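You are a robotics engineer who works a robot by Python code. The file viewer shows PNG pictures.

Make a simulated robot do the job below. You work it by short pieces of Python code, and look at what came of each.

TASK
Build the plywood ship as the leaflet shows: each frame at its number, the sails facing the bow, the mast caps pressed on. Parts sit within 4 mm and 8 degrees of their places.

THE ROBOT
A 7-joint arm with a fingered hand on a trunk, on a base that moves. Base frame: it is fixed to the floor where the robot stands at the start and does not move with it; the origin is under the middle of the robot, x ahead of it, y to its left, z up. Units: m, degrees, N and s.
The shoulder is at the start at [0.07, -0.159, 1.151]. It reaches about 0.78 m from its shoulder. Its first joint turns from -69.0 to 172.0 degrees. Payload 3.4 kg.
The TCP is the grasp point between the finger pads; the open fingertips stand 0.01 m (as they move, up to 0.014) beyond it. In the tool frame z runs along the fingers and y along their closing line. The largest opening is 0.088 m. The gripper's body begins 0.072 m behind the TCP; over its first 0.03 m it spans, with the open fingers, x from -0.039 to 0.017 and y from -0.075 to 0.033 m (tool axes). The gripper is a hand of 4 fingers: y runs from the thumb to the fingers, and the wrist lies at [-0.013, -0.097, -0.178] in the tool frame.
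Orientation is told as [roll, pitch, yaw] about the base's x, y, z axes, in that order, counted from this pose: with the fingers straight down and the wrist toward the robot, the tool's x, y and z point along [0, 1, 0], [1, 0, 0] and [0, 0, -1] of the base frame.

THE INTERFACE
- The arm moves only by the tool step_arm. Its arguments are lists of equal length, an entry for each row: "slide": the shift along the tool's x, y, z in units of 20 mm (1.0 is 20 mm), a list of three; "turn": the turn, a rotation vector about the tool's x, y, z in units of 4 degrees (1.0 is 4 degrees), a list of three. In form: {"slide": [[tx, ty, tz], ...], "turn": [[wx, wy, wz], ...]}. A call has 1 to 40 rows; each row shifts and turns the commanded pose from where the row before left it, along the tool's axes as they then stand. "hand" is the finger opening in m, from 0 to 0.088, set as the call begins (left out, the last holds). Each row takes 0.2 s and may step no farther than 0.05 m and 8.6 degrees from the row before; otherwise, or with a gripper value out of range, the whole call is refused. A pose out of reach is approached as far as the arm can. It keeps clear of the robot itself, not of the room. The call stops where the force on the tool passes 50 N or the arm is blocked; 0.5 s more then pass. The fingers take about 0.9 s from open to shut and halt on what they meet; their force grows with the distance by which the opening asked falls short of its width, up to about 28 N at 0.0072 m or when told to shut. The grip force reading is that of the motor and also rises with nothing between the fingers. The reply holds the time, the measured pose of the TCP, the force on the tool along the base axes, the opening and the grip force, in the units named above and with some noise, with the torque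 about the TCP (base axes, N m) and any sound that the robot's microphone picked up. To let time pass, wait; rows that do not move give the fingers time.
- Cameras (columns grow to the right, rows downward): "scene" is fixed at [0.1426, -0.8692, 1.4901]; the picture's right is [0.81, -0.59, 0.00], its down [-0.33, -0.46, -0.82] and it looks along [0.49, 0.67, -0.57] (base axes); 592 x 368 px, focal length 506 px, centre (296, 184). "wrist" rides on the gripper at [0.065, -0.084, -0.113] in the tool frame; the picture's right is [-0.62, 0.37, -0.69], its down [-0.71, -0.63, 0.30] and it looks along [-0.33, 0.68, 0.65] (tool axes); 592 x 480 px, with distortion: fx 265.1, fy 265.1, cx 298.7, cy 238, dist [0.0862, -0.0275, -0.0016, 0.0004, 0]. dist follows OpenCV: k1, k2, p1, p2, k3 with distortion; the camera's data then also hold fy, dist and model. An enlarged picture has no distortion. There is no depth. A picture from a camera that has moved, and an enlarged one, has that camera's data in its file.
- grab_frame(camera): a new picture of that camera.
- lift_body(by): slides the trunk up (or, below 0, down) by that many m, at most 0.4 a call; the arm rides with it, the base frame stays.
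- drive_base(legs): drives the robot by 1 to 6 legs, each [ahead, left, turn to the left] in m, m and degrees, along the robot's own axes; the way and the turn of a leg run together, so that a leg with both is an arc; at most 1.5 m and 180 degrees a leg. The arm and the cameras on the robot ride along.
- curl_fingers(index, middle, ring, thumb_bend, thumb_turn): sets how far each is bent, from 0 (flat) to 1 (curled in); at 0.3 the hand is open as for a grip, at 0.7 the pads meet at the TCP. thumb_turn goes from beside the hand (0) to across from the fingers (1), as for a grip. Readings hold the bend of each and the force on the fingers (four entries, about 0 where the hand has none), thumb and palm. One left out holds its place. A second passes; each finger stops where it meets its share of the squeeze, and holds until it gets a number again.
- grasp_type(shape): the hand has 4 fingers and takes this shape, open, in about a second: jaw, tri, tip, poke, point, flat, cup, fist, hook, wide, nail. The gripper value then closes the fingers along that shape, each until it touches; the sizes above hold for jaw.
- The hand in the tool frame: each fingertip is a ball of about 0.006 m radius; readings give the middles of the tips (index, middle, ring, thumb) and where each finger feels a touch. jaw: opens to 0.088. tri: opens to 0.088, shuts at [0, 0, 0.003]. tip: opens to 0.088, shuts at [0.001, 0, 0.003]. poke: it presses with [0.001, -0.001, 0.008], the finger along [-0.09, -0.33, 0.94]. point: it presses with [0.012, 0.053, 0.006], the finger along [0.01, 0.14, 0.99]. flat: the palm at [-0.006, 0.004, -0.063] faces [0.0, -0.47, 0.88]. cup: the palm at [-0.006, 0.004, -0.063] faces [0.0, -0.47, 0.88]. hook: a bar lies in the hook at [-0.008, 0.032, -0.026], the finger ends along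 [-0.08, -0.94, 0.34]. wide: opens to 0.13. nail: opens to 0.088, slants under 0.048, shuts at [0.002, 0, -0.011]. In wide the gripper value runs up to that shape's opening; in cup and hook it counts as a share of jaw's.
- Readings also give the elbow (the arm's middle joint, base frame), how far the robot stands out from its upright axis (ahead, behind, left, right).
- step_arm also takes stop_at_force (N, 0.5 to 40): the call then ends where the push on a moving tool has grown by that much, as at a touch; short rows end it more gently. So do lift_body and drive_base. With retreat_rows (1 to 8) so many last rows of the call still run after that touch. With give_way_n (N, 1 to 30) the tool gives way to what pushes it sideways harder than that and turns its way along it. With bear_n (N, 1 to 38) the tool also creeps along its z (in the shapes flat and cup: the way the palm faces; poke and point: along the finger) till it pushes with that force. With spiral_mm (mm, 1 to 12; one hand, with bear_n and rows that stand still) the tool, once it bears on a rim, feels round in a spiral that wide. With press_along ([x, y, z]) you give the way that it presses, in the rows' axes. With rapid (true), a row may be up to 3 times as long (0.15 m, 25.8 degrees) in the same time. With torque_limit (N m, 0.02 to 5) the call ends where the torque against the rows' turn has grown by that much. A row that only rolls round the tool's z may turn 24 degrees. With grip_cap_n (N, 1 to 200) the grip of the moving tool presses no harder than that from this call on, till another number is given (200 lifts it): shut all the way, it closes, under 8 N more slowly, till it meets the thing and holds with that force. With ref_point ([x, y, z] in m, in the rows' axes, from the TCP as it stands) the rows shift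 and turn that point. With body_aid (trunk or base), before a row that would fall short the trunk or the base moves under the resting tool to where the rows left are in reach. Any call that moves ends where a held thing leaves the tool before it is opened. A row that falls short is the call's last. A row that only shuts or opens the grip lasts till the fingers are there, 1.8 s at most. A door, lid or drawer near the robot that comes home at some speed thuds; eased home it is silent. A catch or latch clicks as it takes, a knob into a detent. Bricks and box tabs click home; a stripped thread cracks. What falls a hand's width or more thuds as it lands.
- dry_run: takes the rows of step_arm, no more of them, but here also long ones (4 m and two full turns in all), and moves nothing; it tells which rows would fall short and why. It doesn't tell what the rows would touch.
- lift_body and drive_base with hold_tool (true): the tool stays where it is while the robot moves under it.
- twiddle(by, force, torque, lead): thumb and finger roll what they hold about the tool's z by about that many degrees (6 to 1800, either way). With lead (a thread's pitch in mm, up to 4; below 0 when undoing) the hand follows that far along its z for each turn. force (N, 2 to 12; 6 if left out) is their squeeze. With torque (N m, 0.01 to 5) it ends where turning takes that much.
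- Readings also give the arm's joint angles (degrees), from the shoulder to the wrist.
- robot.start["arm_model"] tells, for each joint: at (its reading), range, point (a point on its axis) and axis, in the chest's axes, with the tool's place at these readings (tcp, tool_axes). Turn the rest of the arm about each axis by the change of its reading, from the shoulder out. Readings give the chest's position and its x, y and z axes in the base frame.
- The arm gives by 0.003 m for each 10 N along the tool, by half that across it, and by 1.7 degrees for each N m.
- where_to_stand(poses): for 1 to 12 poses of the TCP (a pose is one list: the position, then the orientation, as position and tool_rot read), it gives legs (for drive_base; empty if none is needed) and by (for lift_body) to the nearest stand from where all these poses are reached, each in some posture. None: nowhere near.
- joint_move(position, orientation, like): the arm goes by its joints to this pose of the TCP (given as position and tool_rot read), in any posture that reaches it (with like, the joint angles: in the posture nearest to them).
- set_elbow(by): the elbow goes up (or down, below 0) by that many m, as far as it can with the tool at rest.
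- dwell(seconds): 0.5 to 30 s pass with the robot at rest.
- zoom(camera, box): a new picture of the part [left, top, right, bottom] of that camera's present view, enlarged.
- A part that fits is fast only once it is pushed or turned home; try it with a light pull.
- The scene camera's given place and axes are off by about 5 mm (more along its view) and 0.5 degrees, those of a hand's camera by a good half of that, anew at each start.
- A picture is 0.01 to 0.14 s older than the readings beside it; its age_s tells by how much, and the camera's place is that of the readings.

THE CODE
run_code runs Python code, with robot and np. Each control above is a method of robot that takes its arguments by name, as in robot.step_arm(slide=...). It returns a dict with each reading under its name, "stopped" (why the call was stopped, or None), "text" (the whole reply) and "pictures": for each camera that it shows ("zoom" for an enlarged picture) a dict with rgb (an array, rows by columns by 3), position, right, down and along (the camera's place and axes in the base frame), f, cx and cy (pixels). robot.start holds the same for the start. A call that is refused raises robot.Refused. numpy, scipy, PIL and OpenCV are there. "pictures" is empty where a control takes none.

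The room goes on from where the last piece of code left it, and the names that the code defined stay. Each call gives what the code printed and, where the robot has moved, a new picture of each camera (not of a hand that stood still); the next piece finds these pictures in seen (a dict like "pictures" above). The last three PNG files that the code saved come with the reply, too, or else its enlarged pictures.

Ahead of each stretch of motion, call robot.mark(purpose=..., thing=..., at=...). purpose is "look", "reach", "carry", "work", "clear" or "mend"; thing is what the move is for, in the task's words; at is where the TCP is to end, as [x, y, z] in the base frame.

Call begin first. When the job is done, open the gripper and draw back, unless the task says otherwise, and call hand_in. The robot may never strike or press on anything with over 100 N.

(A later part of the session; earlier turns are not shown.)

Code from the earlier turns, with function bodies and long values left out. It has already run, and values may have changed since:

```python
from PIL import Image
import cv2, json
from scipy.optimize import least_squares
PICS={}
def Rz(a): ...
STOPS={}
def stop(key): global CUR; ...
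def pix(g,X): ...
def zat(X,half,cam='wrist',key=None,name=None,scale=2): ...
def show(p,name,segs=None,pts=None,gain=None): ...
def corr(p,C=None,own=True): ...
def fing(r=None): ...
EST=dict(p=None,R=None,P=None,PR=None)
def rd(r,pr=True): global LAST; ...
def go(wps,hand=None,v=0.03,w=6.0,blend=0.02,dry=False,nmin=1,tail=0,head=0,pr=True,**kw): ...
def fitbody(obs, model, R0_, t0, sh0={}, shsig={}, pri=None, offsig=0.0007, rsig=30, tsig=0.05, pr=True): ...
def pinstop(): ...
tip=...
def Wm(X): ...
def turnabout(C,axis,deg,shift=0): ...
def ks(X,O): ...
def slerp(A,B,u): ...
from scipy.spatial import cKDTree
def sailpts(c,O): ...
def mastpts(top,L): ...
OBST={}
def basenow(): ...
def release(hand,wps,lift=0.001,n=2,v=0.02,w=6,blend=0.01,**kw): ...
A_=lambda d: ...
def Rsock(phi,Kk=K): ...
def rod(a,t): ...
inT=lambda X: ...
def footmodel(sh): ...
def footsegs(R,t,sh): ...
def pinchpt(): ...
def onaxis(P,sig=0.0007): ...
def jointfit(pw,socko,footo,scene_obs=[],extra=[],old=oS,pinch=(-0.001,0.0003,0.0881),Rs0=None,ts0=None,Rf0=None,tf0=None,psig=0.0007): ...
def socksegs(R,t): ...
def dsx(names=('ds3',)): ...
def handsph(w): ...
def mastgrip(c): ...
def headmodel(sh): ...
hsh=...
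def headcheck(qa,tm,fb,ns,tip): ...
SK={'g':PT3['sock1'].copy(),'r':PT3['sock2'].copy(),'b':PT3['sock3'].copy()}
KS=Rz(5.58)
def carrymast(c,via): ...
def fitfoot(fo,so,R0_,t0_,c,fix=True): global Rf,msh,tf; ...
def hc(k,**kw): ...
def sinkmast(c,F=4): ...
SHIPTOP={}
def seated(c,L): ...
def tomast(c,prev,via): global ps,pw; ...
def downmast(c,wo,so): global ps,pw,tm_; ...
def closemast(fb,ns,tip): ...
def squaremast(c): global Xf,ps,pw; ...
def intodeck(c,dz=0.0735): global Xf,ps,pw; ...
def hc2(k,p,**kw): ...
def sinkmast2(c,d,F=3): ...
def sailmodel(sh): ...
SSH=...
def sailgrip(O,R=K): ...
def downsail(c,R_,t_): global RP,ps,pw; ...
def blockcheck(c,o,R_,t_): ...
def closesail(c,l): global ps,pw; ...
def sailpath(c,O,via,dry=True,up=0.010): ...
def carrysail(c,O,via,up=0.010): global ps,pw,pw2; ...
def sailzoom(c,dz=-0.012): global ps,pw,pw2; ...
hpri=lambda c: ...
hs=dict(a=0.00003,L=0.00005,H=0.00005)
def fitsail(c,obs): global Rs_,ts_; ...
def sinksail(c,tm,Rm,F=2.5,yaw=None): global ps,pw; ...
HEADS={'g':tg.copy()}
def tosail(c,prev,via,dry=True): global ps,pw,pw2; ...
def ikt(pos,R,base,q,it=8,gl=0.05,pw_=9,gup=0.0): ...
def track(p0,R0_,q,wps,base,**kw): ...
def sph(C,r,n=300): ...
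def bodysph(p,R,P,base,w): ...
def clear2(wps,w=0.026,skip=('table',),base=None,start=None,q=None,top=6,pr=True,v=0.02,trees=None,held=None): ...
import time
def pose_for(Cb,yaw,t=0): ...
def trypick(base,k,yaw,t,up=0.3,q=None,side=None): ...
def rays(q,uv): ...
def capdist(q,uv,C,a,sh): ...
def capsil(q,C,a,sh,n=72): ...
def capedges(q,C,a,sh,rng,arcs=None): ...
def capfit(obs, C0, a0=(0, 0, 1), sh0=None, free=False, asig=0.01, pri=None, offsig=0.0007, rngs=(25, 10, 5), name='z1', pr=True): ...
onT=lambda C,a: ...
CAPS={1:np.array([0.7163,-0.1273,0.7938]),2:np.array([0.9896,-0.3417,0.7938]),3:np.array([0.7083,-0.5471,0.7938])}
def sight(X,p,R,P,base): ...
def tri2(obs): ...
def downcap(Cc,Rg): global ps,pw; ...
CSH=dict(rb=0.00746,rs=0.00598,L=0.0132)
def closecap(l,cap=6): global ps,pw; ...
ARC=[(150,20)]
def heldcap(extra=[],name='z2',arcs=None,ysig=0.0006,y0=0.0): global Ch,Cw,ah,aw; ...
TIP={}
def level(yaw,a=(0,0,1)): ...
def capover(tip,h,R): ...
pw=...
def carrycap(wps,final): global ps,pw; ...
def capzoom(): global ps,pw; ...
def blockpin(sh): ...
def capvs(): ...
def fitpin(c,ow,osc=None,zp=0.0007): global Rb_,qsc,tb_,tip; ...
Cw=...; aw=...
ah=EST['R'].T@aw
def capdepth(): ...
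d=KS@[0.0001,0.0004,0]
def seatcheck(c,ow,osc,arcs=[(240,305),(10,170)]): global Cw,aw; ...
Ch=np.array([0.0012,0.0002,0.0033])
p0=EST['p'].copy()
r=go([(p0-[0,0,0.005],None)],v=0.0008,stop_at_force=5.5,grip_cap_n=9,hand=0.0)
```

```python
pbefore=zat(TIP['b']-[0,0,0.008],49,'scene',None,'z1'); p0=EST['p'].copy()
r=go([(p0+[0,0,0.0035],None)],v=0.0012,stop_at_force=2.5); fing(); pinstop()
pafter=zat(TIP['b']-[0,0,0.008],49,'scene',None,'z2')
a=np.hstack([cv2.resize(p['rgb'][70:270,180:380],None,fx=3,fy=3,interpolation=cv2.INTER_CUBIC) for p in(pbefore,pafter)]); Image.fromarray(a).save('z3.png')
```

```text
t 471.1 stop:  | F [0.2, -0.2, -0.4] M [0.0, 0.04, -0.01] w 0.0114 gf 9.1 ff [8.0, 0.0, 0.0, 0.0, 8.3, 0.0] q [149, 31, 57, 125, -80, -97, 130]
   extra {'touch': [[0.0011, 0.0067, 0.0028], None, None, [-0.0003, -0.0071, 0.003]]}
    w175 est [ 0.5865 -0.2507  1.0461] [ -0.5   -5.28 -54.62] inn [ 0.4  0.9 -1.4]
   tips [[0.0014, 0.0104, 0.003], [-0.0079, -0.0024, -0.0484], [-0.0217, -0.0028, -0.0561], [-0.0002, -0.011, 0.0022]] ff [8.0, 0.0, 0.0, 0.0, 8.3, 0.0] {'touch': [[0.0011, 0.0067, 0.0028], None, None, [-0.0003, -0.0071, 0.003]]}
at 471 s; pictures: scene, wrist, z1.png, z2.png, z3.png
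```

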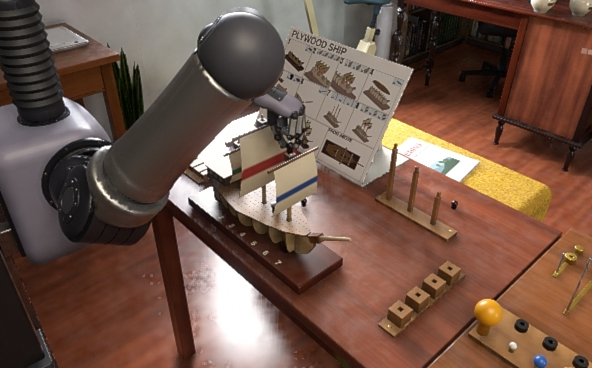

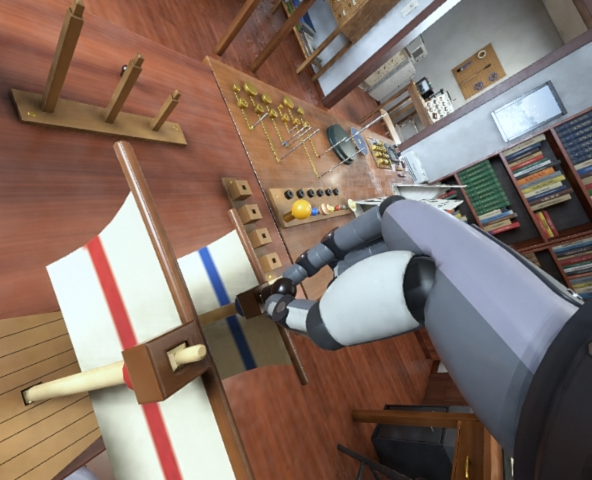

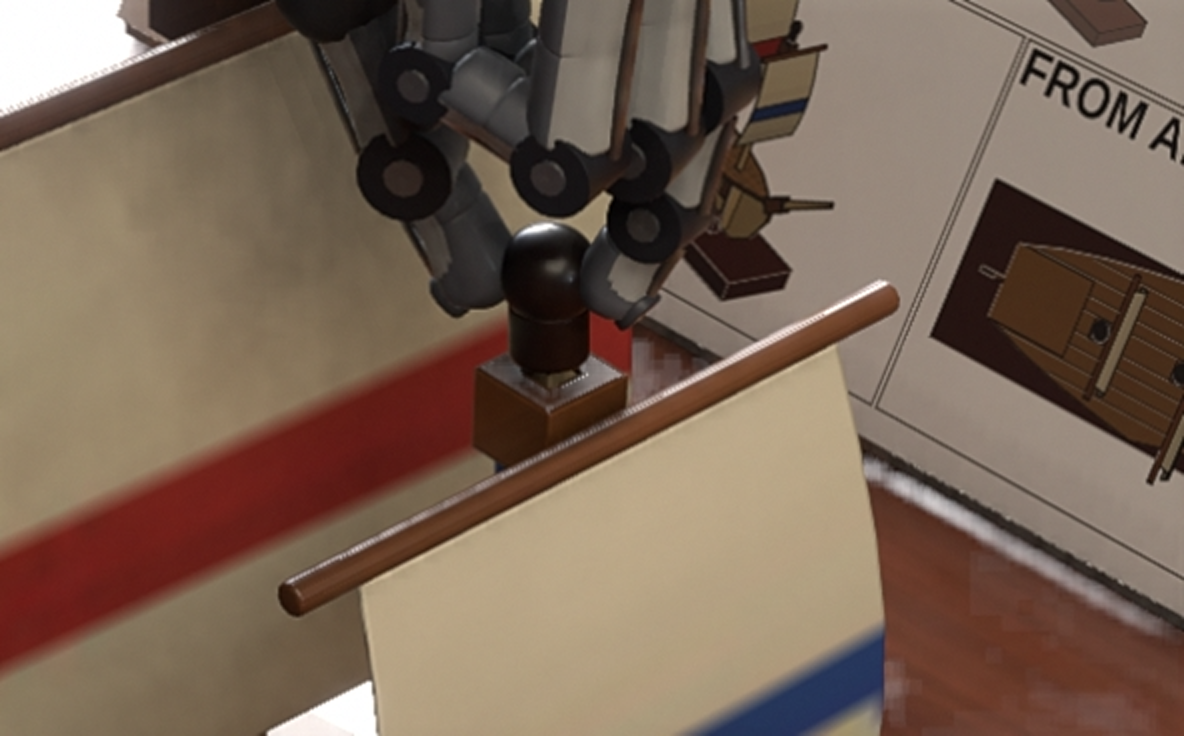

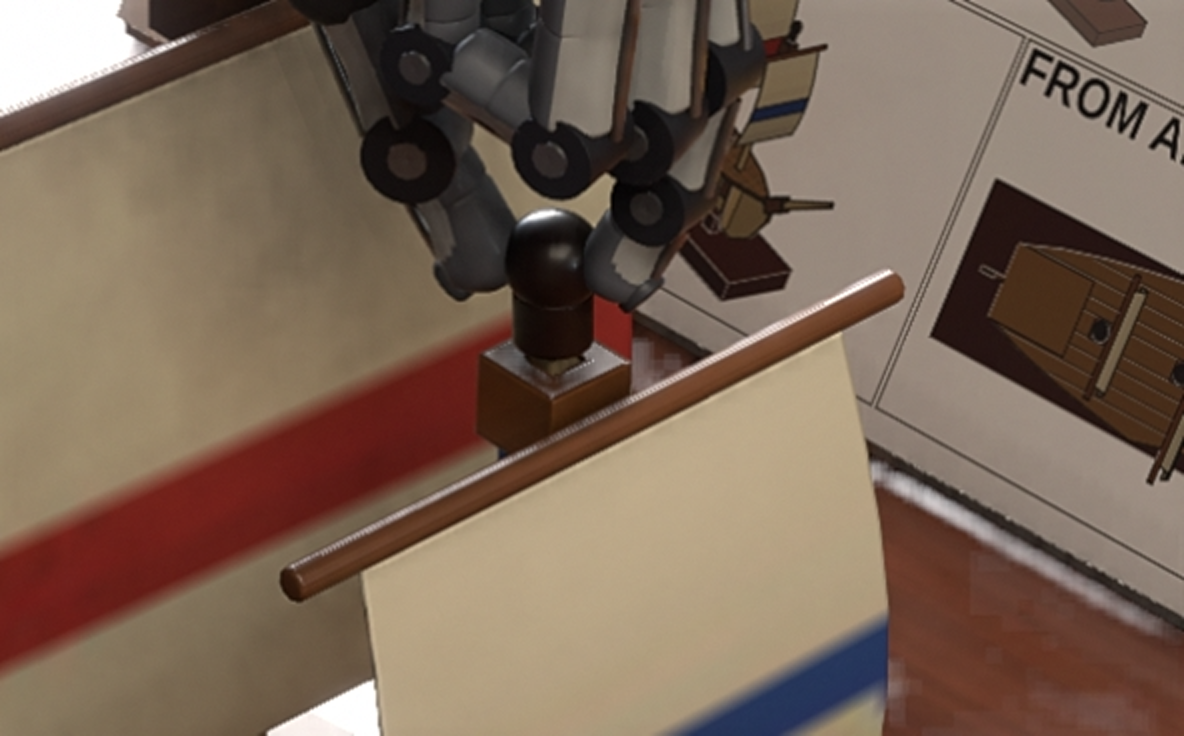

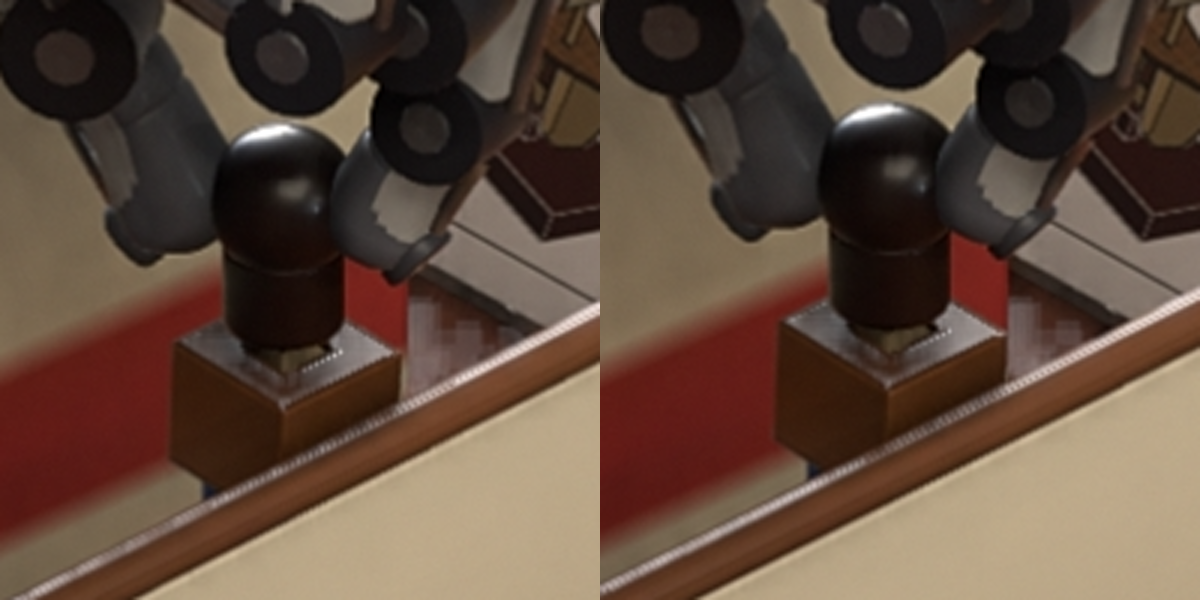

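```python
pw=zat(Wm(Ch)-[0,0,0.014],49,'wrist',None,'z1'); ph_=zat(SK['r']+[0,0,0.004],49,'wrist',None,'z2'); show(PICS['w157_g'],'z3')
```

```text
at 471 s; pictures: z1.png, z2.png, z3.png
```

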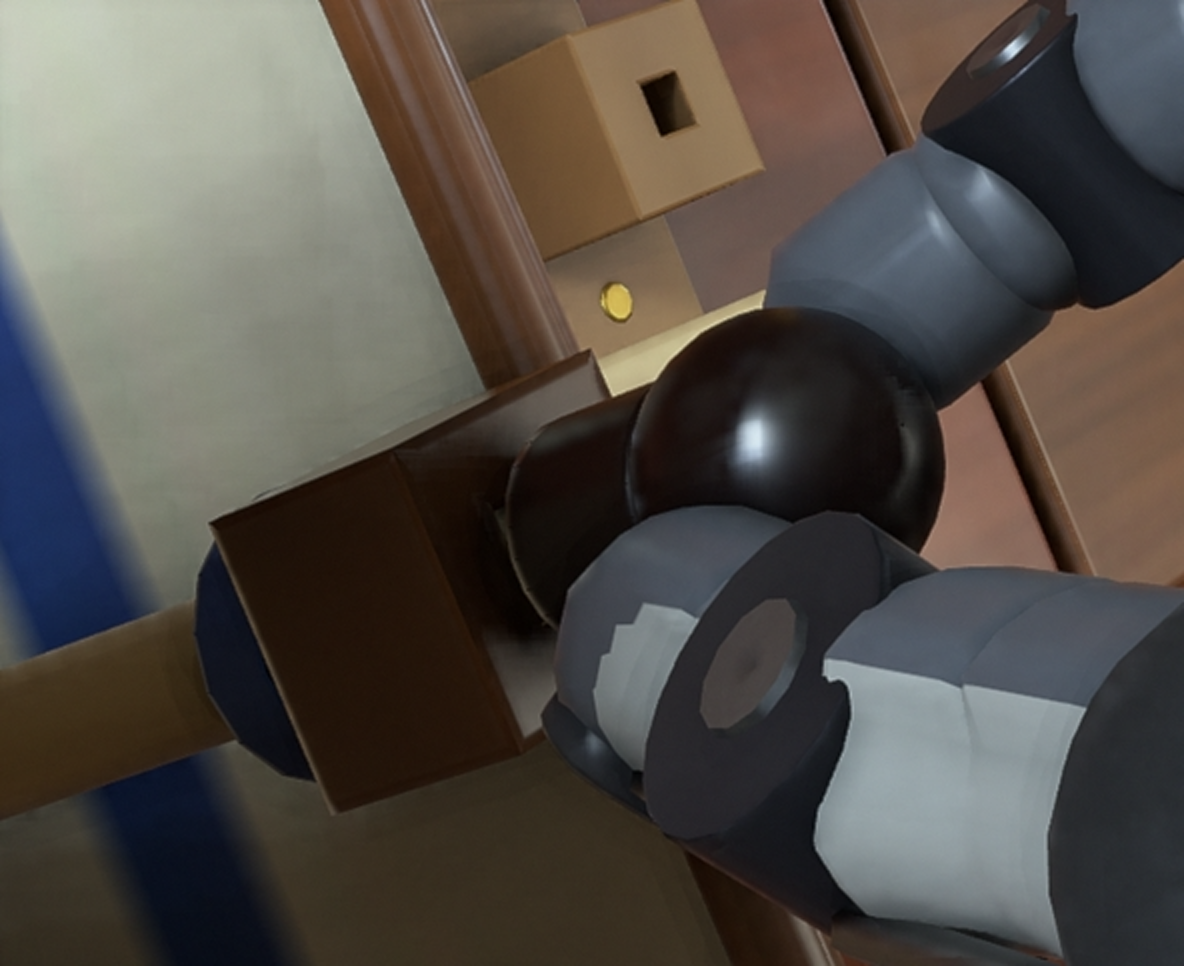

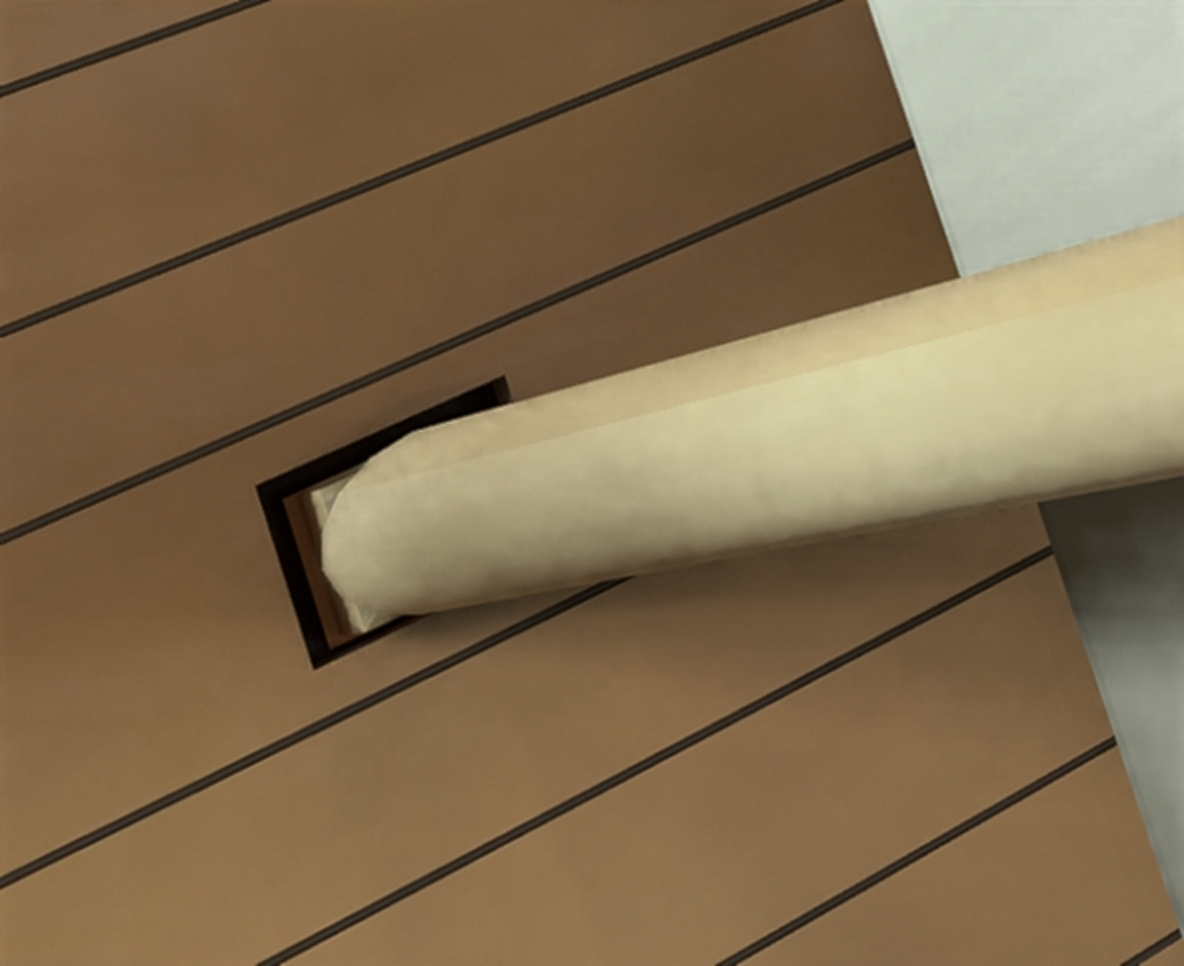

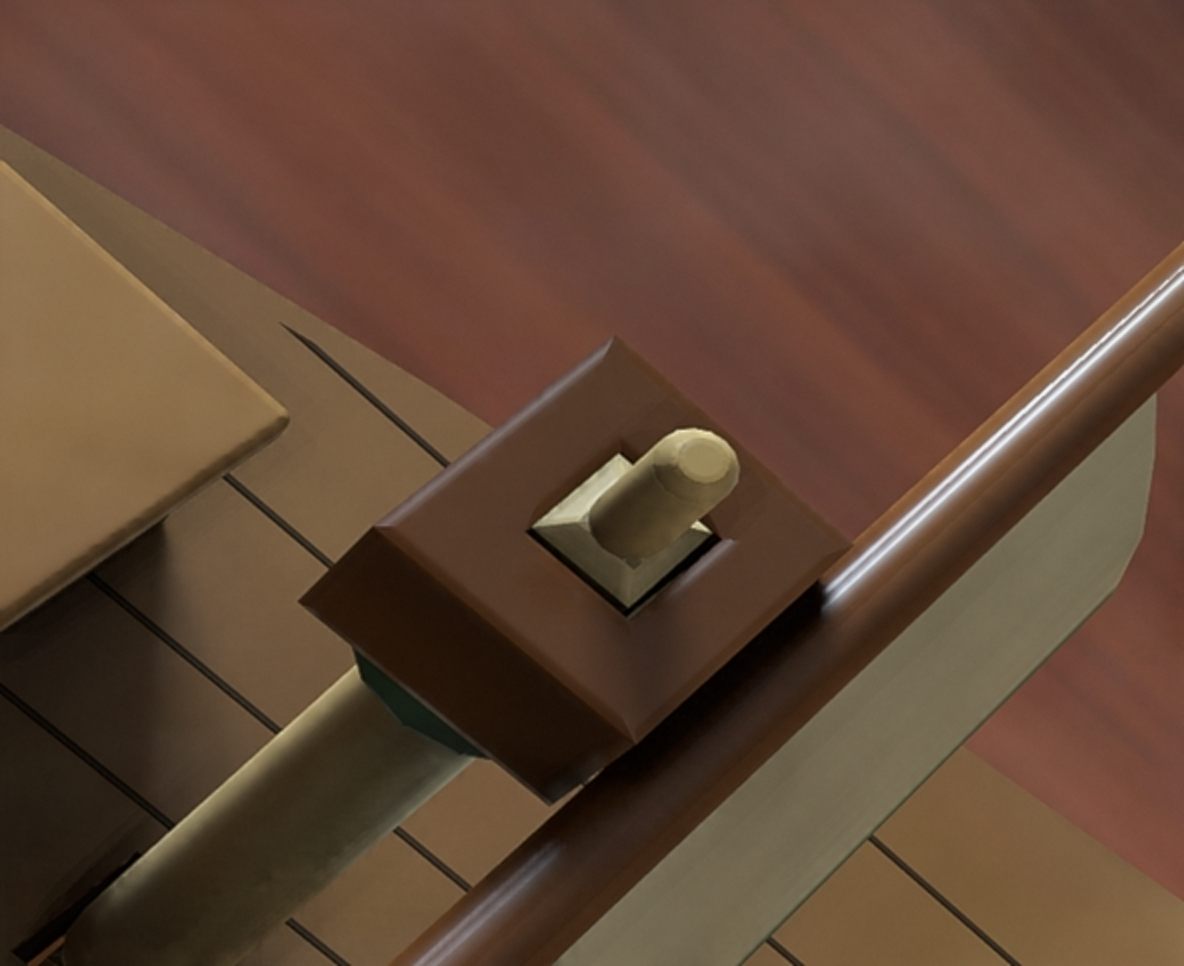

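```python
R_,t_,_=fitbody([(corr(pw),False,A_(dict(Tfs=(390,450),Tfb=(591,349),Tns=(520,755),Bfs=(208,524),Bns=(335,813)))),(corr(pafter),True,A_(dict(Yn=(292,585),Yf=(897,284),Tns=(480,353),Tnb=(552,393),Tfb=(630,363))))],sailmodel,KS,TIP['b']-[0,0,0.0095],SSH['b'],dict(a=0.00002),offsig=0.001)
print('blue block',ks(t_,SHIPTOP['b']))
q_=corr(PICS['w157_g'])
R_,t_,_=fitbody([(q_,False,A_(dict(Tfs=(615,335),Tns=(376,525),Tnb=(634,745),Tfb=(854,548),Bns=(298,601),Bnb=(551,805))))],sailmodel,KS,SHIPTOP['g']-[0,0,0.012],SSH['g'],dict(a=0.00002),pri=lambda R,t,sh:[(t[2]-0.984)/0.0005]); print('green block',ks(t_,SHIPTOP['g']))
R_,t_,_=fitbody([(q_,False,A_(dict(Tfs=(620,452),Tns=(531,526),Tnb=(627,610),Tfb=(714,535),tip=(703,461))))],headmodel,KS,HEADS['g'],hsh,hs,pri=lambda R,t,sh:[R[0,2]/0.02,R[1,2]/0.02,(t[2]-0.970)/0.0004]); print('green tip',ks(t_+R_@[0,0,0.0258],SHIPTOP['g'])); TIP['g']=t_+R_@[0,0,0.0258]
```

```text
fit t [ 587.56 -250.61 1026.39] sd [0.06 0.45 0.53] drot [3.32 0.59 1.69] sd [0.54 0.19 0.2 ] off [-0.2 -0.3  0. ] {'a': np.float64(7.98)} rms 1.16 max 3.6
blue block [ 0.4 -3.3 -9.4]
fit t [572.21 -97.24 983.92] sd [0.2  0.07 0.45] drot [1.07 0.23 1.45] sd [0.55 0.54 0.36] off [0. 0. 0.] {'a': np.float64(7.96)} rms 0.4 max 0.8
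green block [ -0.1  -1.4 -11.9]
fit t [572.49 -96.78 970.05] sd [0.25 0.17 0.4 ] drot [ 0.53 -0.14  1.19] sd [0.57 0.6  0.9 ] off [ 0.  0. -0.] {'a': np.float64(3.01), 'L': np.float64(13.65), 'H': np.float64(25.83)} rms 0.35 max 0.7
green tip [ 0.2 -1.2  0. ]
at 471 s; pictures: none, as the robot has not moved
```

```python
OBST['shipb']=np.vstack([mastpts(TIP['b'],TIP['b'][2]-0.875),sph(TIP['b']+[0,0,0.005],0.0075,100)]); OBST['shipr']=mastpts(TIP['r'],TIP['r'][2]-0.875)
OBST['bsail']=sailpts('b',TIP['b']-[0,0,0.012]); OBST['rsail']=sailpts('r',TIP['r']-[0,0,0.012]); OBST['gsail']=sailpts('g',TIP['g']-[0,0,0.012])
trees={k:cKDTree(P) for k,P in OBST.items() if k!='table'}
t0=time.time()
for base in[(0.30,-0.27,0,1.09),(0.30,-0.33,0,1.09)]:
  print('BASE',base)
  st0=(EST['p']+[base[0]-0.1866,base[1]+0.1402,0.05],EST['R']); q0_=np.array(LAST['joint angles'])
  q0_=ikt(st0[0],st0[1],base,q0_,it=20)[0]
  for yaw,t in((45,-10),(45,0),(50,-5)):
    p,R=pose_for(CAPS[2],yaw,t); print(' cap2',yaw,t,end=' '); qq=clear2([(np.array([0.86,-0.39,1.03]),slerp(st0[1],R,0.8)),(p+[-0.01,0,0.12],R),(p+[0,0,0.03],R),(p,R)],base=base,start=st0,q=q0_,v=0.04,trees=trees,top=4)[0]
    if (yaw,t)==(45,-10): q2_,st2=qq,(p,R)
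  for c in 'gr':
    tr_={k:v for k,v in trees.items() if k not in('ship'+c,c+'sail','gpost','bpost')}
    for yaw in(-30,0,30,60,90,120):
        ph,Rp=pose_for(TIP[c]+[0,0,0.0132+0.007],yaw,-10); pl=ph-[0,0,0.016]
        wps=[(st2[0]+[0,0,0.16],st2[1]),(np.array([0.72,-0.2,1.13]),Rp),(ph+[0.03,0,0.03],Rp),(ph,Rp),(pl,Rp)]
        print('  place',c,yaw,end=' '); qq=clear2(wps,0.015,base=base,start=st2,q=q2_,top=3,v=0.05,trees=tr_)[0]
        P=ikt(pl,Rp,base,qq)[3]; print('       sight',sight(TIP[c],pl,Rp,P,base))
print(time.time()-t0)
```

```text
BASE (0.3, -0.27, 0, 1.09)
 cap2 45 -10 err 0.0000 margin 15 q [85, 18, 71, 44, -71, -35, -28] el [0.64, -0.49, 1.06] | gpost 29 (cam 0.96), bpost 31 (cam 0.96), rsail 72 (chest 0.00), rpost 86 (cam 0.92)
 cap2 45 0 err 0.0000 margin 15 q [80, 10, 81, 22, -57, -48, -46] el [0.65, -0.45, 1.04] | gpost 32 (cam 0.96), bpost 43 (cam 0.96), bowsprit 71 (upper 0.96), rsail 72 (chest 0.00)
 cap2 50 -5 err 0.0000 margin 15 q [81, 14, 79, 30, -59, -44, -48] el [0.64, -0.47, 1.04] | gpost 29 (cam 0.96), bpost 45 (cam 0.96), rsail 72 (chest 0.00), bowsprit 80 (upper 0.96)
  place g -30 err 0.0000 margin 1 q [150, -21, 79, 96, -55, -90, 127] el [0.5, -0.3, 1.3] | rsail 35 (ringP 0.92), shipr 35 (ringP 0.92), rpost 86 (cam 0.00)
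       sight (-38, 'upper')
  place g 0 err 0.0000 margin 9 q [151, -13, 81, 110, -68, -77, 111] el [0.5, -0.34, 1.32] | rsail 36 (thumb 0.74), shipr 46 (ringD 0.89), rpost 86 (cam 0.00)
       sight (-32, 'upper')
  place g 30 err 0.0000 margin 19 q [150, -3, 80, 121, -81, -60, 93] el [0.51, -0.38, 1.33] | rsail 31 (thumb 0.71), shipr 46 (thumbk 0.76), rpost 86 (cam 0.00)
       sight (-22, 'upper')
  place g 60 err 0.0000 margin 16 q [145, 6, 77, 128, -89, -43, 67] el [0.54, -0.43, 1.32] | rsail 28 (thumb 0.71), shipr 31 (body2 0.94), rpost 86 (cam 0.00)
       sight (-6, 'upper')
  place g 90 err 0.0000 margin 17 q [134, 15, 77, 126, -78, -33, 22] el [0.57, -0.47, 1.28] | shipr 20 (body2 0.95), rsail 20 (thumbb 0.95), rpost 86 (cam 0.00)
       sight (12, 'upper')
  place g 120 err 0.0000 margin 26 q [117, 17, 85, 117, -57, -44, -30] el [0.62, -0.48, 1.21] | rsail 18 (thumbb 0.96), shipr 20 (thumbb 0.96), shipb 59 (cam 0.96)
       sight (21, 'chest')
  place r -30 err 0.0000 margin 11 q [157, -1, 79, 108, -52, -95, 119] el [0.48, -0.39, 1.35] | shipb 65 (ind 0.96), bsail 75 (ind 0.96), rpost 86 (cam 0.00)
       sight (-34, 'upper')
  place r 0 err 0.0000 margin 12 q [157, 8, 83, 119, -63, -82, 99] el [0.49, -0.44, 1.35] | shipb 71 (ind 0.94), bsail 80 (ind 0.94), rpost 86 (cam 0.00)
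       sight (-30, 'upper')
  place r 30 err 0.0000 margin 15 q [154, 20, 84, 128, -71, -67, 76] el [0.49, -0.49, 1.33] | shipb 67 (thumb 0.94), bsail 77 (thumb 0.94), rpost 86 (cam 0.00)
       sight (-13, 'upper')
  place r 60 err 0.0000 margin 11 q [147, 30, 84, 132, -71, -54, 44] el [0.51, -0.54, 1.3] | shipb 61 (thumb 0.94), bsail 73 (thumb 0.94), rpost 86 (cam 0.00)
       sight (13, 'upper')
  place r 90 err 0.0000 margin 15 q [133, 36, 89, 129, -59, -50, 3] el [0.55, -0.57, 1.26] | shipb 59 (thumb 0.94), bsail 72 (thumb 0.94), rpost 86 (cam 0.00)
       sight (31, 'cam')
  place r 120 err 0.0000 margin 24 q [119, 34, 96, 120, -45, -60, -37] el [0.59, -0.56, 1.22] | shipb 61 (thumb 0.96), bsail 73 (thumb 0.96), rpost 86 (cam 0.00)
       sight (39, 'cam')
BASE (0.3, -0.33, 0, 1.09)
 cap2 45 -10 err 0.0000 margin 15 q [84, 10, 72, 40, -75, -35, -22] el [0.65, -0.51, 1.05] | gpost 29 (cam 0.96), bpost 31 (cam 0.96), rpost 86 (cam 0.92), rsail 91 (chest 0.00)
 cap2 45 0 err 0.0020 margin 15 q [79, 2, 83, 17, -62, -47, -41] el [0.65, -0.47, 1.04] | gpost 32 (cam 0.96), bpost 43 (cam 0.96), bowsprit 79 (upper 0.96), rsail 91 (chest 0.00)
 cap2 50 -5 err 0.0000 margin 15 q [80, 4, 81, 23, -64, -44, -43] el [0.65, -0.48, 1.04] | gpost 29 (cam 0.96), bpost 45 (cam 0.96), bowsprit 87 (upper 0.96), rsail 91 (chest 0.00)
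  place g -30 err 0.0615 margin 0 q [140, -23, 83, 79, -62, -100, 127] el [0.53, -0.35, 1.28] | rsail 35 (ringP 0.92), shipr 35 (ringP 0.92), rpost 86 (cam 0.00)
       sight (0, 'upper')
  place g 0 err 0.0053 margin 0 q [147, -23, 83, 94, -69, -81, 108] el [0.51, -0.35, 1.3] | rsail 36 (thumb 0.74), shipr 46 (ringD 0.89), rpost 86 (cam 0.00)
       sight (-11, 'upper')
  place g 30 err 0.0000 margin 8 q [147, -14, 82, 107, -80, -64, 90] el [0.52, -0.39, 1.31] | rsail 31 (thumb 0.71), shipr 46 (thumbk 0.76), rpost 86 (cam 0.00)
       sight (1, 'upper')
  place g 60 err 0.0000 margin 18 q [142, -5, 80, 115, -87, -46, 66] el [0.54, -0.44, 1.31] | rsail 28 (thumb 0.71), shipr 31 (body2 0.94), rpost 86 (cam 0.00)
       sight (20, 'upper')
  place g 90 err 0.0000 margin 25 q [131, 3, 80, 114, -79, -36, 24] el [0.59, -0.47, 1.27] | shipr 20 (body2 0.95), rsail 20 (thumbb 0.95), rpost 86 (cam 0.00)
       sight (21, 'chest')
  place g 120 err 0.0000 margin 27 q [114, 5, 88, 106, -60, -46, -27] el [0.63, -0.48, 1.2] | rsail 18 (thumbb 0.96), shipr 20 (thumbb 0.96), shipb 59 (cam 0.96)
       sight (21, 'chest')
  place r -30 err 0.0000 margin 10 q [154, -13, 82, 94, -53, -99, 119] el [0.49, -0.4, 1.33] | shipb 65 (ind 0.96), bsail 75 (ind 0.96), rpost 86 (cam 0.00)
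       sight (-32, 'upper')
  place r 0 err 0.0000 margin 15 q [153, -3, 86, 107, -64, -85, 100] el [0.5, -0.44, 1.34] | shipb 71 (ind 0.94), bsail 80 (ind 0.94), rpost 86 (cam 0.00)
       sight (-15, 'upper')
  place r 30 err 0.0000 margin 18 q [151, 7, 86, 117, -72, -69, 78] el [0.51, -0.49, 1.34] | shipb 67 (thumb 0.94), bsail 77 (thumb 0.94), rpost 86 (cam 0.00)
       sight (8, 'upper')
  place r 60 err 0.0000 margin 21 q [144, 17, 86, 122, -74, -54, 49] el [0.53, -0.54, 1.31] | shipb 61 (thumb 0.94), bsail 73 (thumb 0.94), rpost 86 (cam 0.00)
       sight (34, 'upper')
  place r 90 err 0.0000 margin 23 q [131, 22, 90, 120, -64, -49, 9] el [0.57, -0.57, 1.27] | shipb 59 (thumb 0.94), bsail 72 (thumb 0.94), rpost 86 (cam 0.00)
       sight (31, 'cam')
  place r 120 err 0.0000 margin 32 q [117, 21, 97, 112, -50, -58, -31] el [0.61, -0.56, 1.22] | shipb 61 (thumb 0.96), bsail 73 (thumb 0.96), rpost 86 (cam 0.00)
       sight (39, 'cam')
11.073304176330566
at 471 s; pictures: none, as the robot has not moved
```

```python
def moved(base,p,R):
    b=basenow(); D=Rz(base[2]-b[2]); return np.array([base[0],base[1],base[3]])+D@(p-np.array([b[0],b[1],b[3]])),D@R
t0=time.time()
for base in[(0.25,-0.29,20,1.09),(0.26,-0.30,20,1.09),(0.27,-0.28,15,1.09)]:
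    print('BASE',base)
    st0=moved(base,EST['p']+[0,0,0.055],EST['R']); q0_=np.array(LAST['joint angles']); q0_=ikt(st0[0],st0[1],base,q0_,it=20)[0]; print(st0[0])
    p,R=pose_for(CAPS[2],45,-8); print(' cap2',end=' '); qq=clear2([(np.array([0.86,-0.39,1.03]),slerp(st0[1],R,0.8)),(p+[-0.01,0,0.12],R),(p+[0,0,0.03],R),(p,R)],base=base,start=st0,q=q0_,v=0.04,trees=trees,top=4)[0]
    c='g'; tr_={k:v for k,v in trees.items() if k not in('ship'+c,c+'sail','gpost','bpost')}
    ph,Rp=pose_for(TIP[c]+[0,0,0.0132+0.007],35,-8); pl=ph-[0,0,0.016]
    print(' green',end=' '); qq=clear2([(p+[0,0,0.16],R),(np.array([0.72,-0.15,1.11]),Rp),(ph+[0.04,0.01,0.03],Rp),(ph,Rp),(pl,Rp)],0.015,base=base,start=(p,R),q=qq,top=4,v=0.04,trees=tr_)[0]
    print('       sight',sight(TIP[c],pl,Rp,ikt(pl,Rp,base,qq)[3],base))
    p,R=pose_for(CAPS[1],130,0); tr_={k:v for k,v in trees.items() if k not in('shipg',)}
    print(' cap1',end=' '); qq=clear2([(pl+[0,0,0.03],Rp),(np.array([0.66,-0.07,1.07]),Rp),(p+[0.03,0.01,0.25],slerp(Rp,R,0.9)),(p+[0.02,0,0.12],R),(p+[0,0,0.03],R),(p,R)],base=base,start=(pl,Rp),q=qq,top=5,v=0.04,trees=tr_)[0]
    c='r'; ph,Rp=pose_for(TIP[c]+[0,0,0.0132+0.007],110,0); pl=ph-[0,0,0.016]; tr_={k:v for k,v in trees.items() if k not in('shipr',)}
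    print(' red',end=' '); qq=clear2([(p+[0.015,0,0.12],R),(p+[0.0,0,0.30],R),(ph+[0.04,0.01,0.02],Rp),(ph,Rp),(pl,Rp)],0.015,base=base,start=(p,R),q=qq,top=4,v=0.04,trees=tr_)[0]
    print('       sight',sight(TIP[c],pl,Rp,ikt(pl,Rp,base,qq)[3],base))
print(time.time()-t0)
g=STOPS['w139']['cam']; im=g['rgb'].copy(); im=cv2.resize(im,None,fx=2,fy=2)
for z in(0.3,):
    P=[np.array([0.1866+a,-0.1402+b_,z]) for a,b_ in[(0.26,u) for u in np.linspace(0.26,-0.26,20)]+[(u,-0.26) for u in np.linspace(0.26,-0.26,20)]]
    for X in P: cv2.circle(im,tuple((pix(g,X)*2).astype(int)),3,(0,255,255),-1)
Image.fromarray(im).save('z1.png')
```

```text
BASE (0.25, -0.29, 20, 1.09)
[ 0.6634 -0.2549  1.1019]
 cap2 err 0.0000 margin 14 q [86, 38, 66, 41, -57, -35, -36] el [0.64, -0.48, 1.06] | gpost 29 (cam 0.95), bpost 32 (cam 0.95), bsail 67 (thumb 0.09), rsail 68 (thumb 0.00)
 green err 0.0000 margin 17 q [148, 14, 64, 127, -86, -59, 91] el [0.53, -0.4, 1.32] | rsail 38 (body2 0.95), shipr 42 (body2 0.95), rpost 83 (ind 0.33), cabin 97 (ind 0.95)
       sight (-19, 'upper')
 cap1 err 0.0000 margin 18 q [83, 30, 79, 75, -55, -62, -79] el [0.65, -0.44, 1.05] | gsail 25 (ind 0.00), rsail 47 (body2 0.00), shipr 48 (body2 0.00), bsail 56 (fore 0.97), hull 59 (indM 0.93)
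 red err 0.0000 margin 25 q [123, 52, 87, 118, -47, -66, -23] el [0.59, -0.55, 1.2] | rsail 11 (ind 0.94), bsail 57 (fore 0.00), shipb 60 (thumb 0.94), hull 61 (indM 0.00)
       sight (49, 'upper')
BASE (0.26, -0.3, 20, 1.09)
[ 0.6734 -0.2649  1.1019]
 cap2 err 0.0000 margin 14 q [88, 40, 64, 48, -61, -32, -30] el [0.65, -0.49, 1.07] | gpost 29 (cam 0.95), bpost 32 (cam 0.95), bsail 70 (thumb 0.05), rsail 77 (thumb 0.00)
 green err 0.0000 margin 18 q [148, 11, 66, 125, -85, -60, 92] el [0.54, -0.4, 1.32] | rsail 38 (body2 0.95), shipr 42 (body2 0.95), rpost 83 (ind 0.33), cabin 97 (ind 0.95)
       sight (-12, 'upper')
 cap1 err 0.0000 margin 19 q [83, 30, 80, 77, -56, -61, -76] el [0.66, -0.44, 1.05] | gsail 25 (ind 0.00), rsail 47 (body2 0.00), shipr 48 (body2 0.00), bsail 59 (cam 0.97), hull 59 (indM 0.93)
 red err 0.0000 margin 25 q [123, 50, 88, 119, -48, -65, -21] el [0.61, -0.55, 1.2] | rsail 11 (ind 0.94), shipb 60 (thumb 0.94), hull 61 (indM 0.00), bsail 61 (cam 0.00)
       sight (50, 'cam')
BASE (0.27, -0.28, 15, 1.09)
[ 0.6849 -0.2811  1.1019]
 cap2 err 0.0000 margin 14 q [87, 36, 66, 47, -62, -33, -31] el [0.65, -0.49, 1.07] | gpost 29 (cam 0.96), bpost 32 (cam 0.96), bsail 75 (thumb 0.00), rpost 88 (cam 0.91)
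 green err 0.0000 margin 16 q [149, 10, 69, 127, -85, -59, 92] el [0.53, -0.4, 1.32] | rsail 38 (body2 0.95), shipr 42 (body2 0.95), rpost 83 (ind 0.33), cabin 97 (ind 0.95)
       sight (-18, 'upper')
 cap1 err 0.0000 margin 17 q [82, 27, 81, 78, -58, -62, -76] el [0.65, -0.44, 1.05] | gsail 25 (ind 0.00), rsail 47 (body2 0.00), shipr 48 (body2 0.00), bsail 59 (cam 0.97), hull 59 (indM 0.93)
 red err 0.0000 margin 24 q [121, 48, 91, 120, -47, -65, -22] el [0.6, -0.55, 1.2] | rsail 11 (ind 0.94), shipb 60 (thumb 0.94), hull 61 (indM 0.00), bsail 61 (fore 0.00)
       sight (48, 'upper')
4.638676404953003
at 471 s; pictures: z1.png
```

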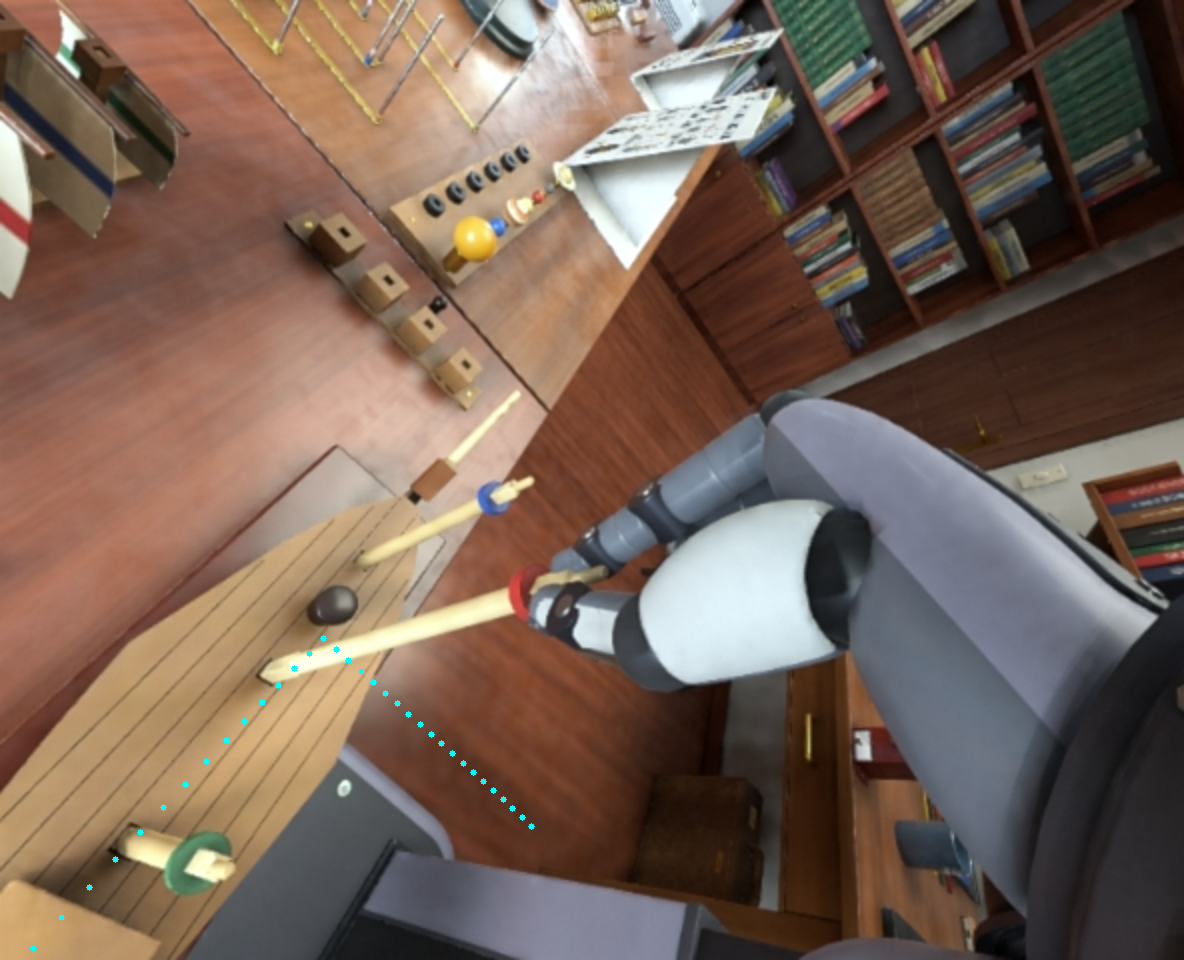

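```python
def unpix(g,uv,z):
    s=least_squares(lambda x:pix(g,np.array([x[0],x[1],z]))-np.array(uv),[0.2,-0.5]); return s.x.round(3)
g=STOPS['w139']['cam']
for nm,uv in dict(case1=(320,430),case2=(330,388),basecorner=(224,425),baseside=(175,375)).items(): print(nm,[unpix(g,uv,z) for z in(0,0.1,0.2)])
g=STOPS[CUR]['cam']
print('leg foot',[unpix(g,(352,415),z) for z in(0,)],'chair',unpix(g,(340,450),0))
g=STOPS['w131']['cam']; im=cv2.resize(g['rgb'],None,fx=2,fy=2); base=(0.26,-0.30,20)
def outline(base): return [np.array([base[0],base[1],0])+Rz(base[2])@[a,b_,0.05] for a,b_ in[(0.27,u) for u in np.linspace(0.27,-0.27,14)]+[(u,-0.27) for u in np.linspace(0.27,-0.26,14)]+[(-0.26,u) for u in np.linspace(-0.27,0.27,14)]]
ims=[]
for key in('w131',CUR):
    g=STOPS[key]['cam']; im=cv2.resize((255*(g['rgb']/255.)**0.7).astype(np.uint8),None,fx=1.6,fy=1.6)
    for bs,col in((base,(0,255,255)),((0.1866,-0.14,0),(0,255,0))):
        for X in outline(bs): cv2.circle(im,tuple((pix(g,X)*1.6).astype(int)),3,col,-1)
    ims.append(im)
Image.fromarray(np.hstack(ims)).save('z1.png')
```

```text
case1 [array([-0.712, -0.632]), array([-0.6  , -0.586]), array([-0.487, -0.541])]
case2 [array([-0.704, -0.86 ]), array([-0.592, -0.795]), array([-0.48 , -0.731])]
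basecorner [array([-0.127, -0.364]), array([-0.064, -0.341]), array([ 0.   , -0.317])]
baseside [array([ 0.188, -0.388]), array([ 0.226, -0.363]), array([ 0.263, -0.337])]
leg foot [array([-0.285, -1.608])] chair [-0.347 -1.401]
at 471 s; pictures: z1.png
```

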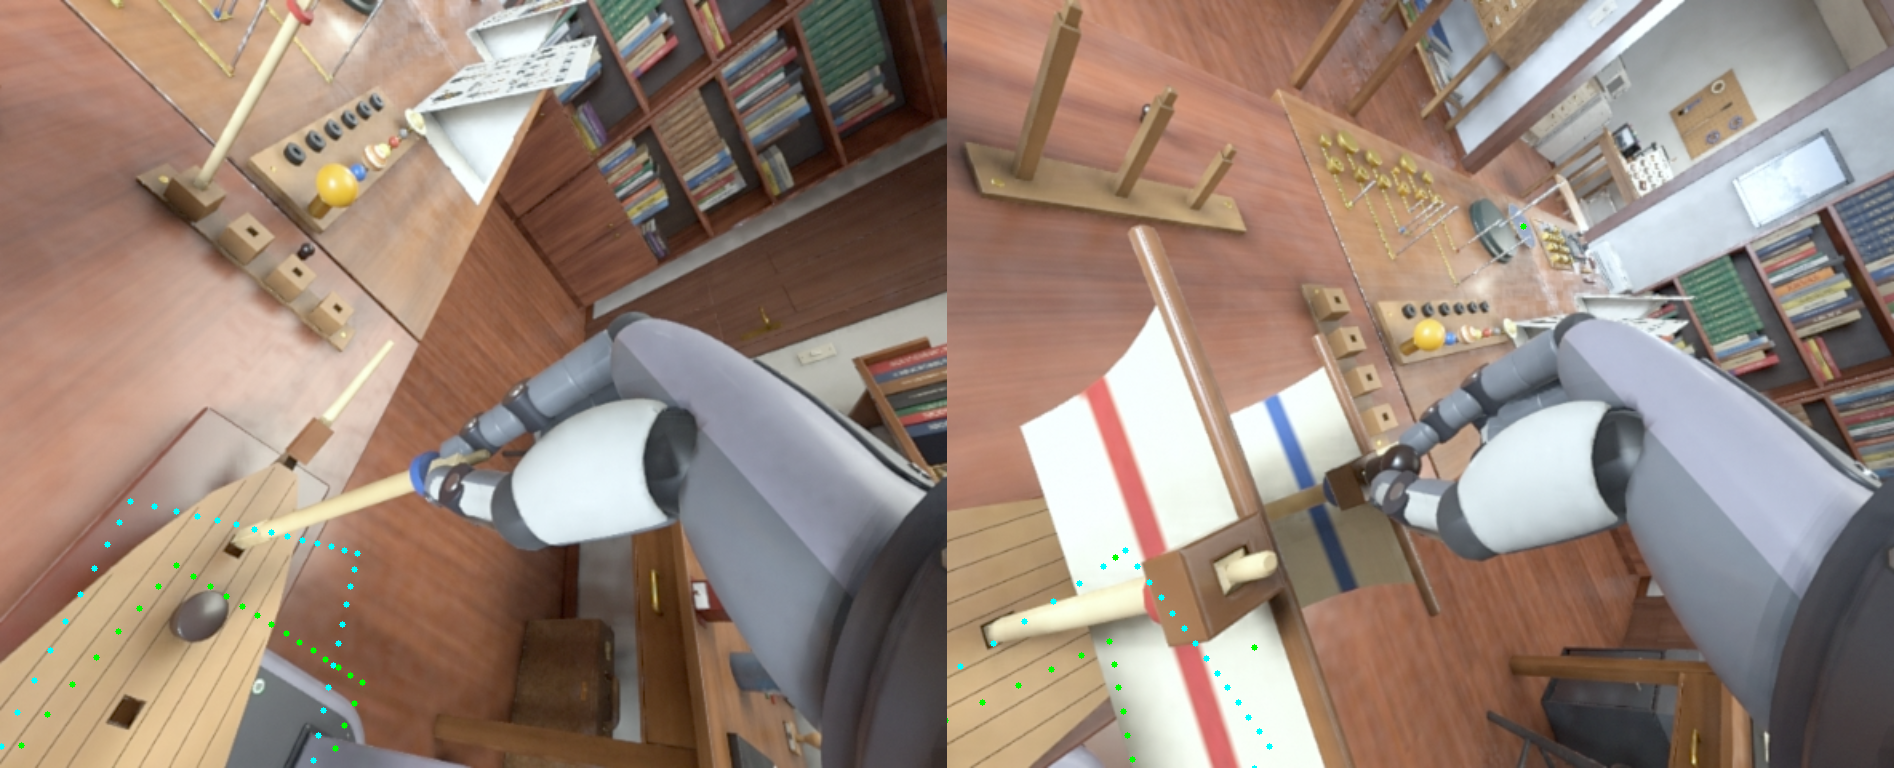

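```python
def setback(F=2.0,yaw=0):
    p0=EST['p'].copy(); w=turnabout(Wm(Ch),[0,0,1],yaw,[0,0,-0.0022])
    r=go([w,(w[0]-[0,0,0.003],w[1])],v=0.0012,w=1,blend=0.0003,stop_at_force=F); pinstop(); return r
r=setback(yaw=-1.0)
if r['stopped']:
    wr=[(EST['p']+[0,0,0.058],EST['R'].copy())]
    robot.mark(purpose='clear',thing='mast cap',at=wr[0][0].round(4).tolist()); release(0.028,wr,lift=0.0005,n=2,v=0.016); pinstop()
    pw=zat(TIP['b'],49,'wrist','w_capb','z1'); ps=zat(TIP['b']-[0,0,0.008],49,'scene','s_capb','z2'); p=zat(SK['b'],49,'scene',None,'z3')
    for c in 'gr': zat(TIP[c]-[0,0,0.008],49,'wrist','w176_'+c)
```

```text
t 473.0 stop: stopped in row 7: the force on the tool changed by as much as was asked; the commanded pos | F [0.6, 0.0, 2.3] M [0.06, 0.0, 0.0] w 0.0114 gf 9.3 ff [8.3, 0.1, 0.1, 0.0, 8.4, 0.0] q [148, 31, 57, 125, -79, -97, 131]
   extra {'touch': [[0.0007, 0.0066, 0.0032], None, None, [0.0, -0.006, 0.003]]}
    w176 est [ 0.5866 -0.2506  1.0431] [ -0.45  -5.26 -55.64] inn [0.6 0.8 0. ]
t 476.1 stop:  | F [-0.3, -1.2, 0.0] M [0.02, 0.01, -0.04] w 0.028 gf 0.0 ff [0.0, 0.0, 0.0, 0.0, 0.0, 0.0] q [153, 31, 60, 119, -74, -102, 123]
    w177 est [ 0.5864 -0.25    1.1007] [ -0.4   -5.23 -55.66] inn [-0.8  1.8 -0.7]
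at 476 s; pictures: scene, wrist, z1.png, z2.png, z3.png
```

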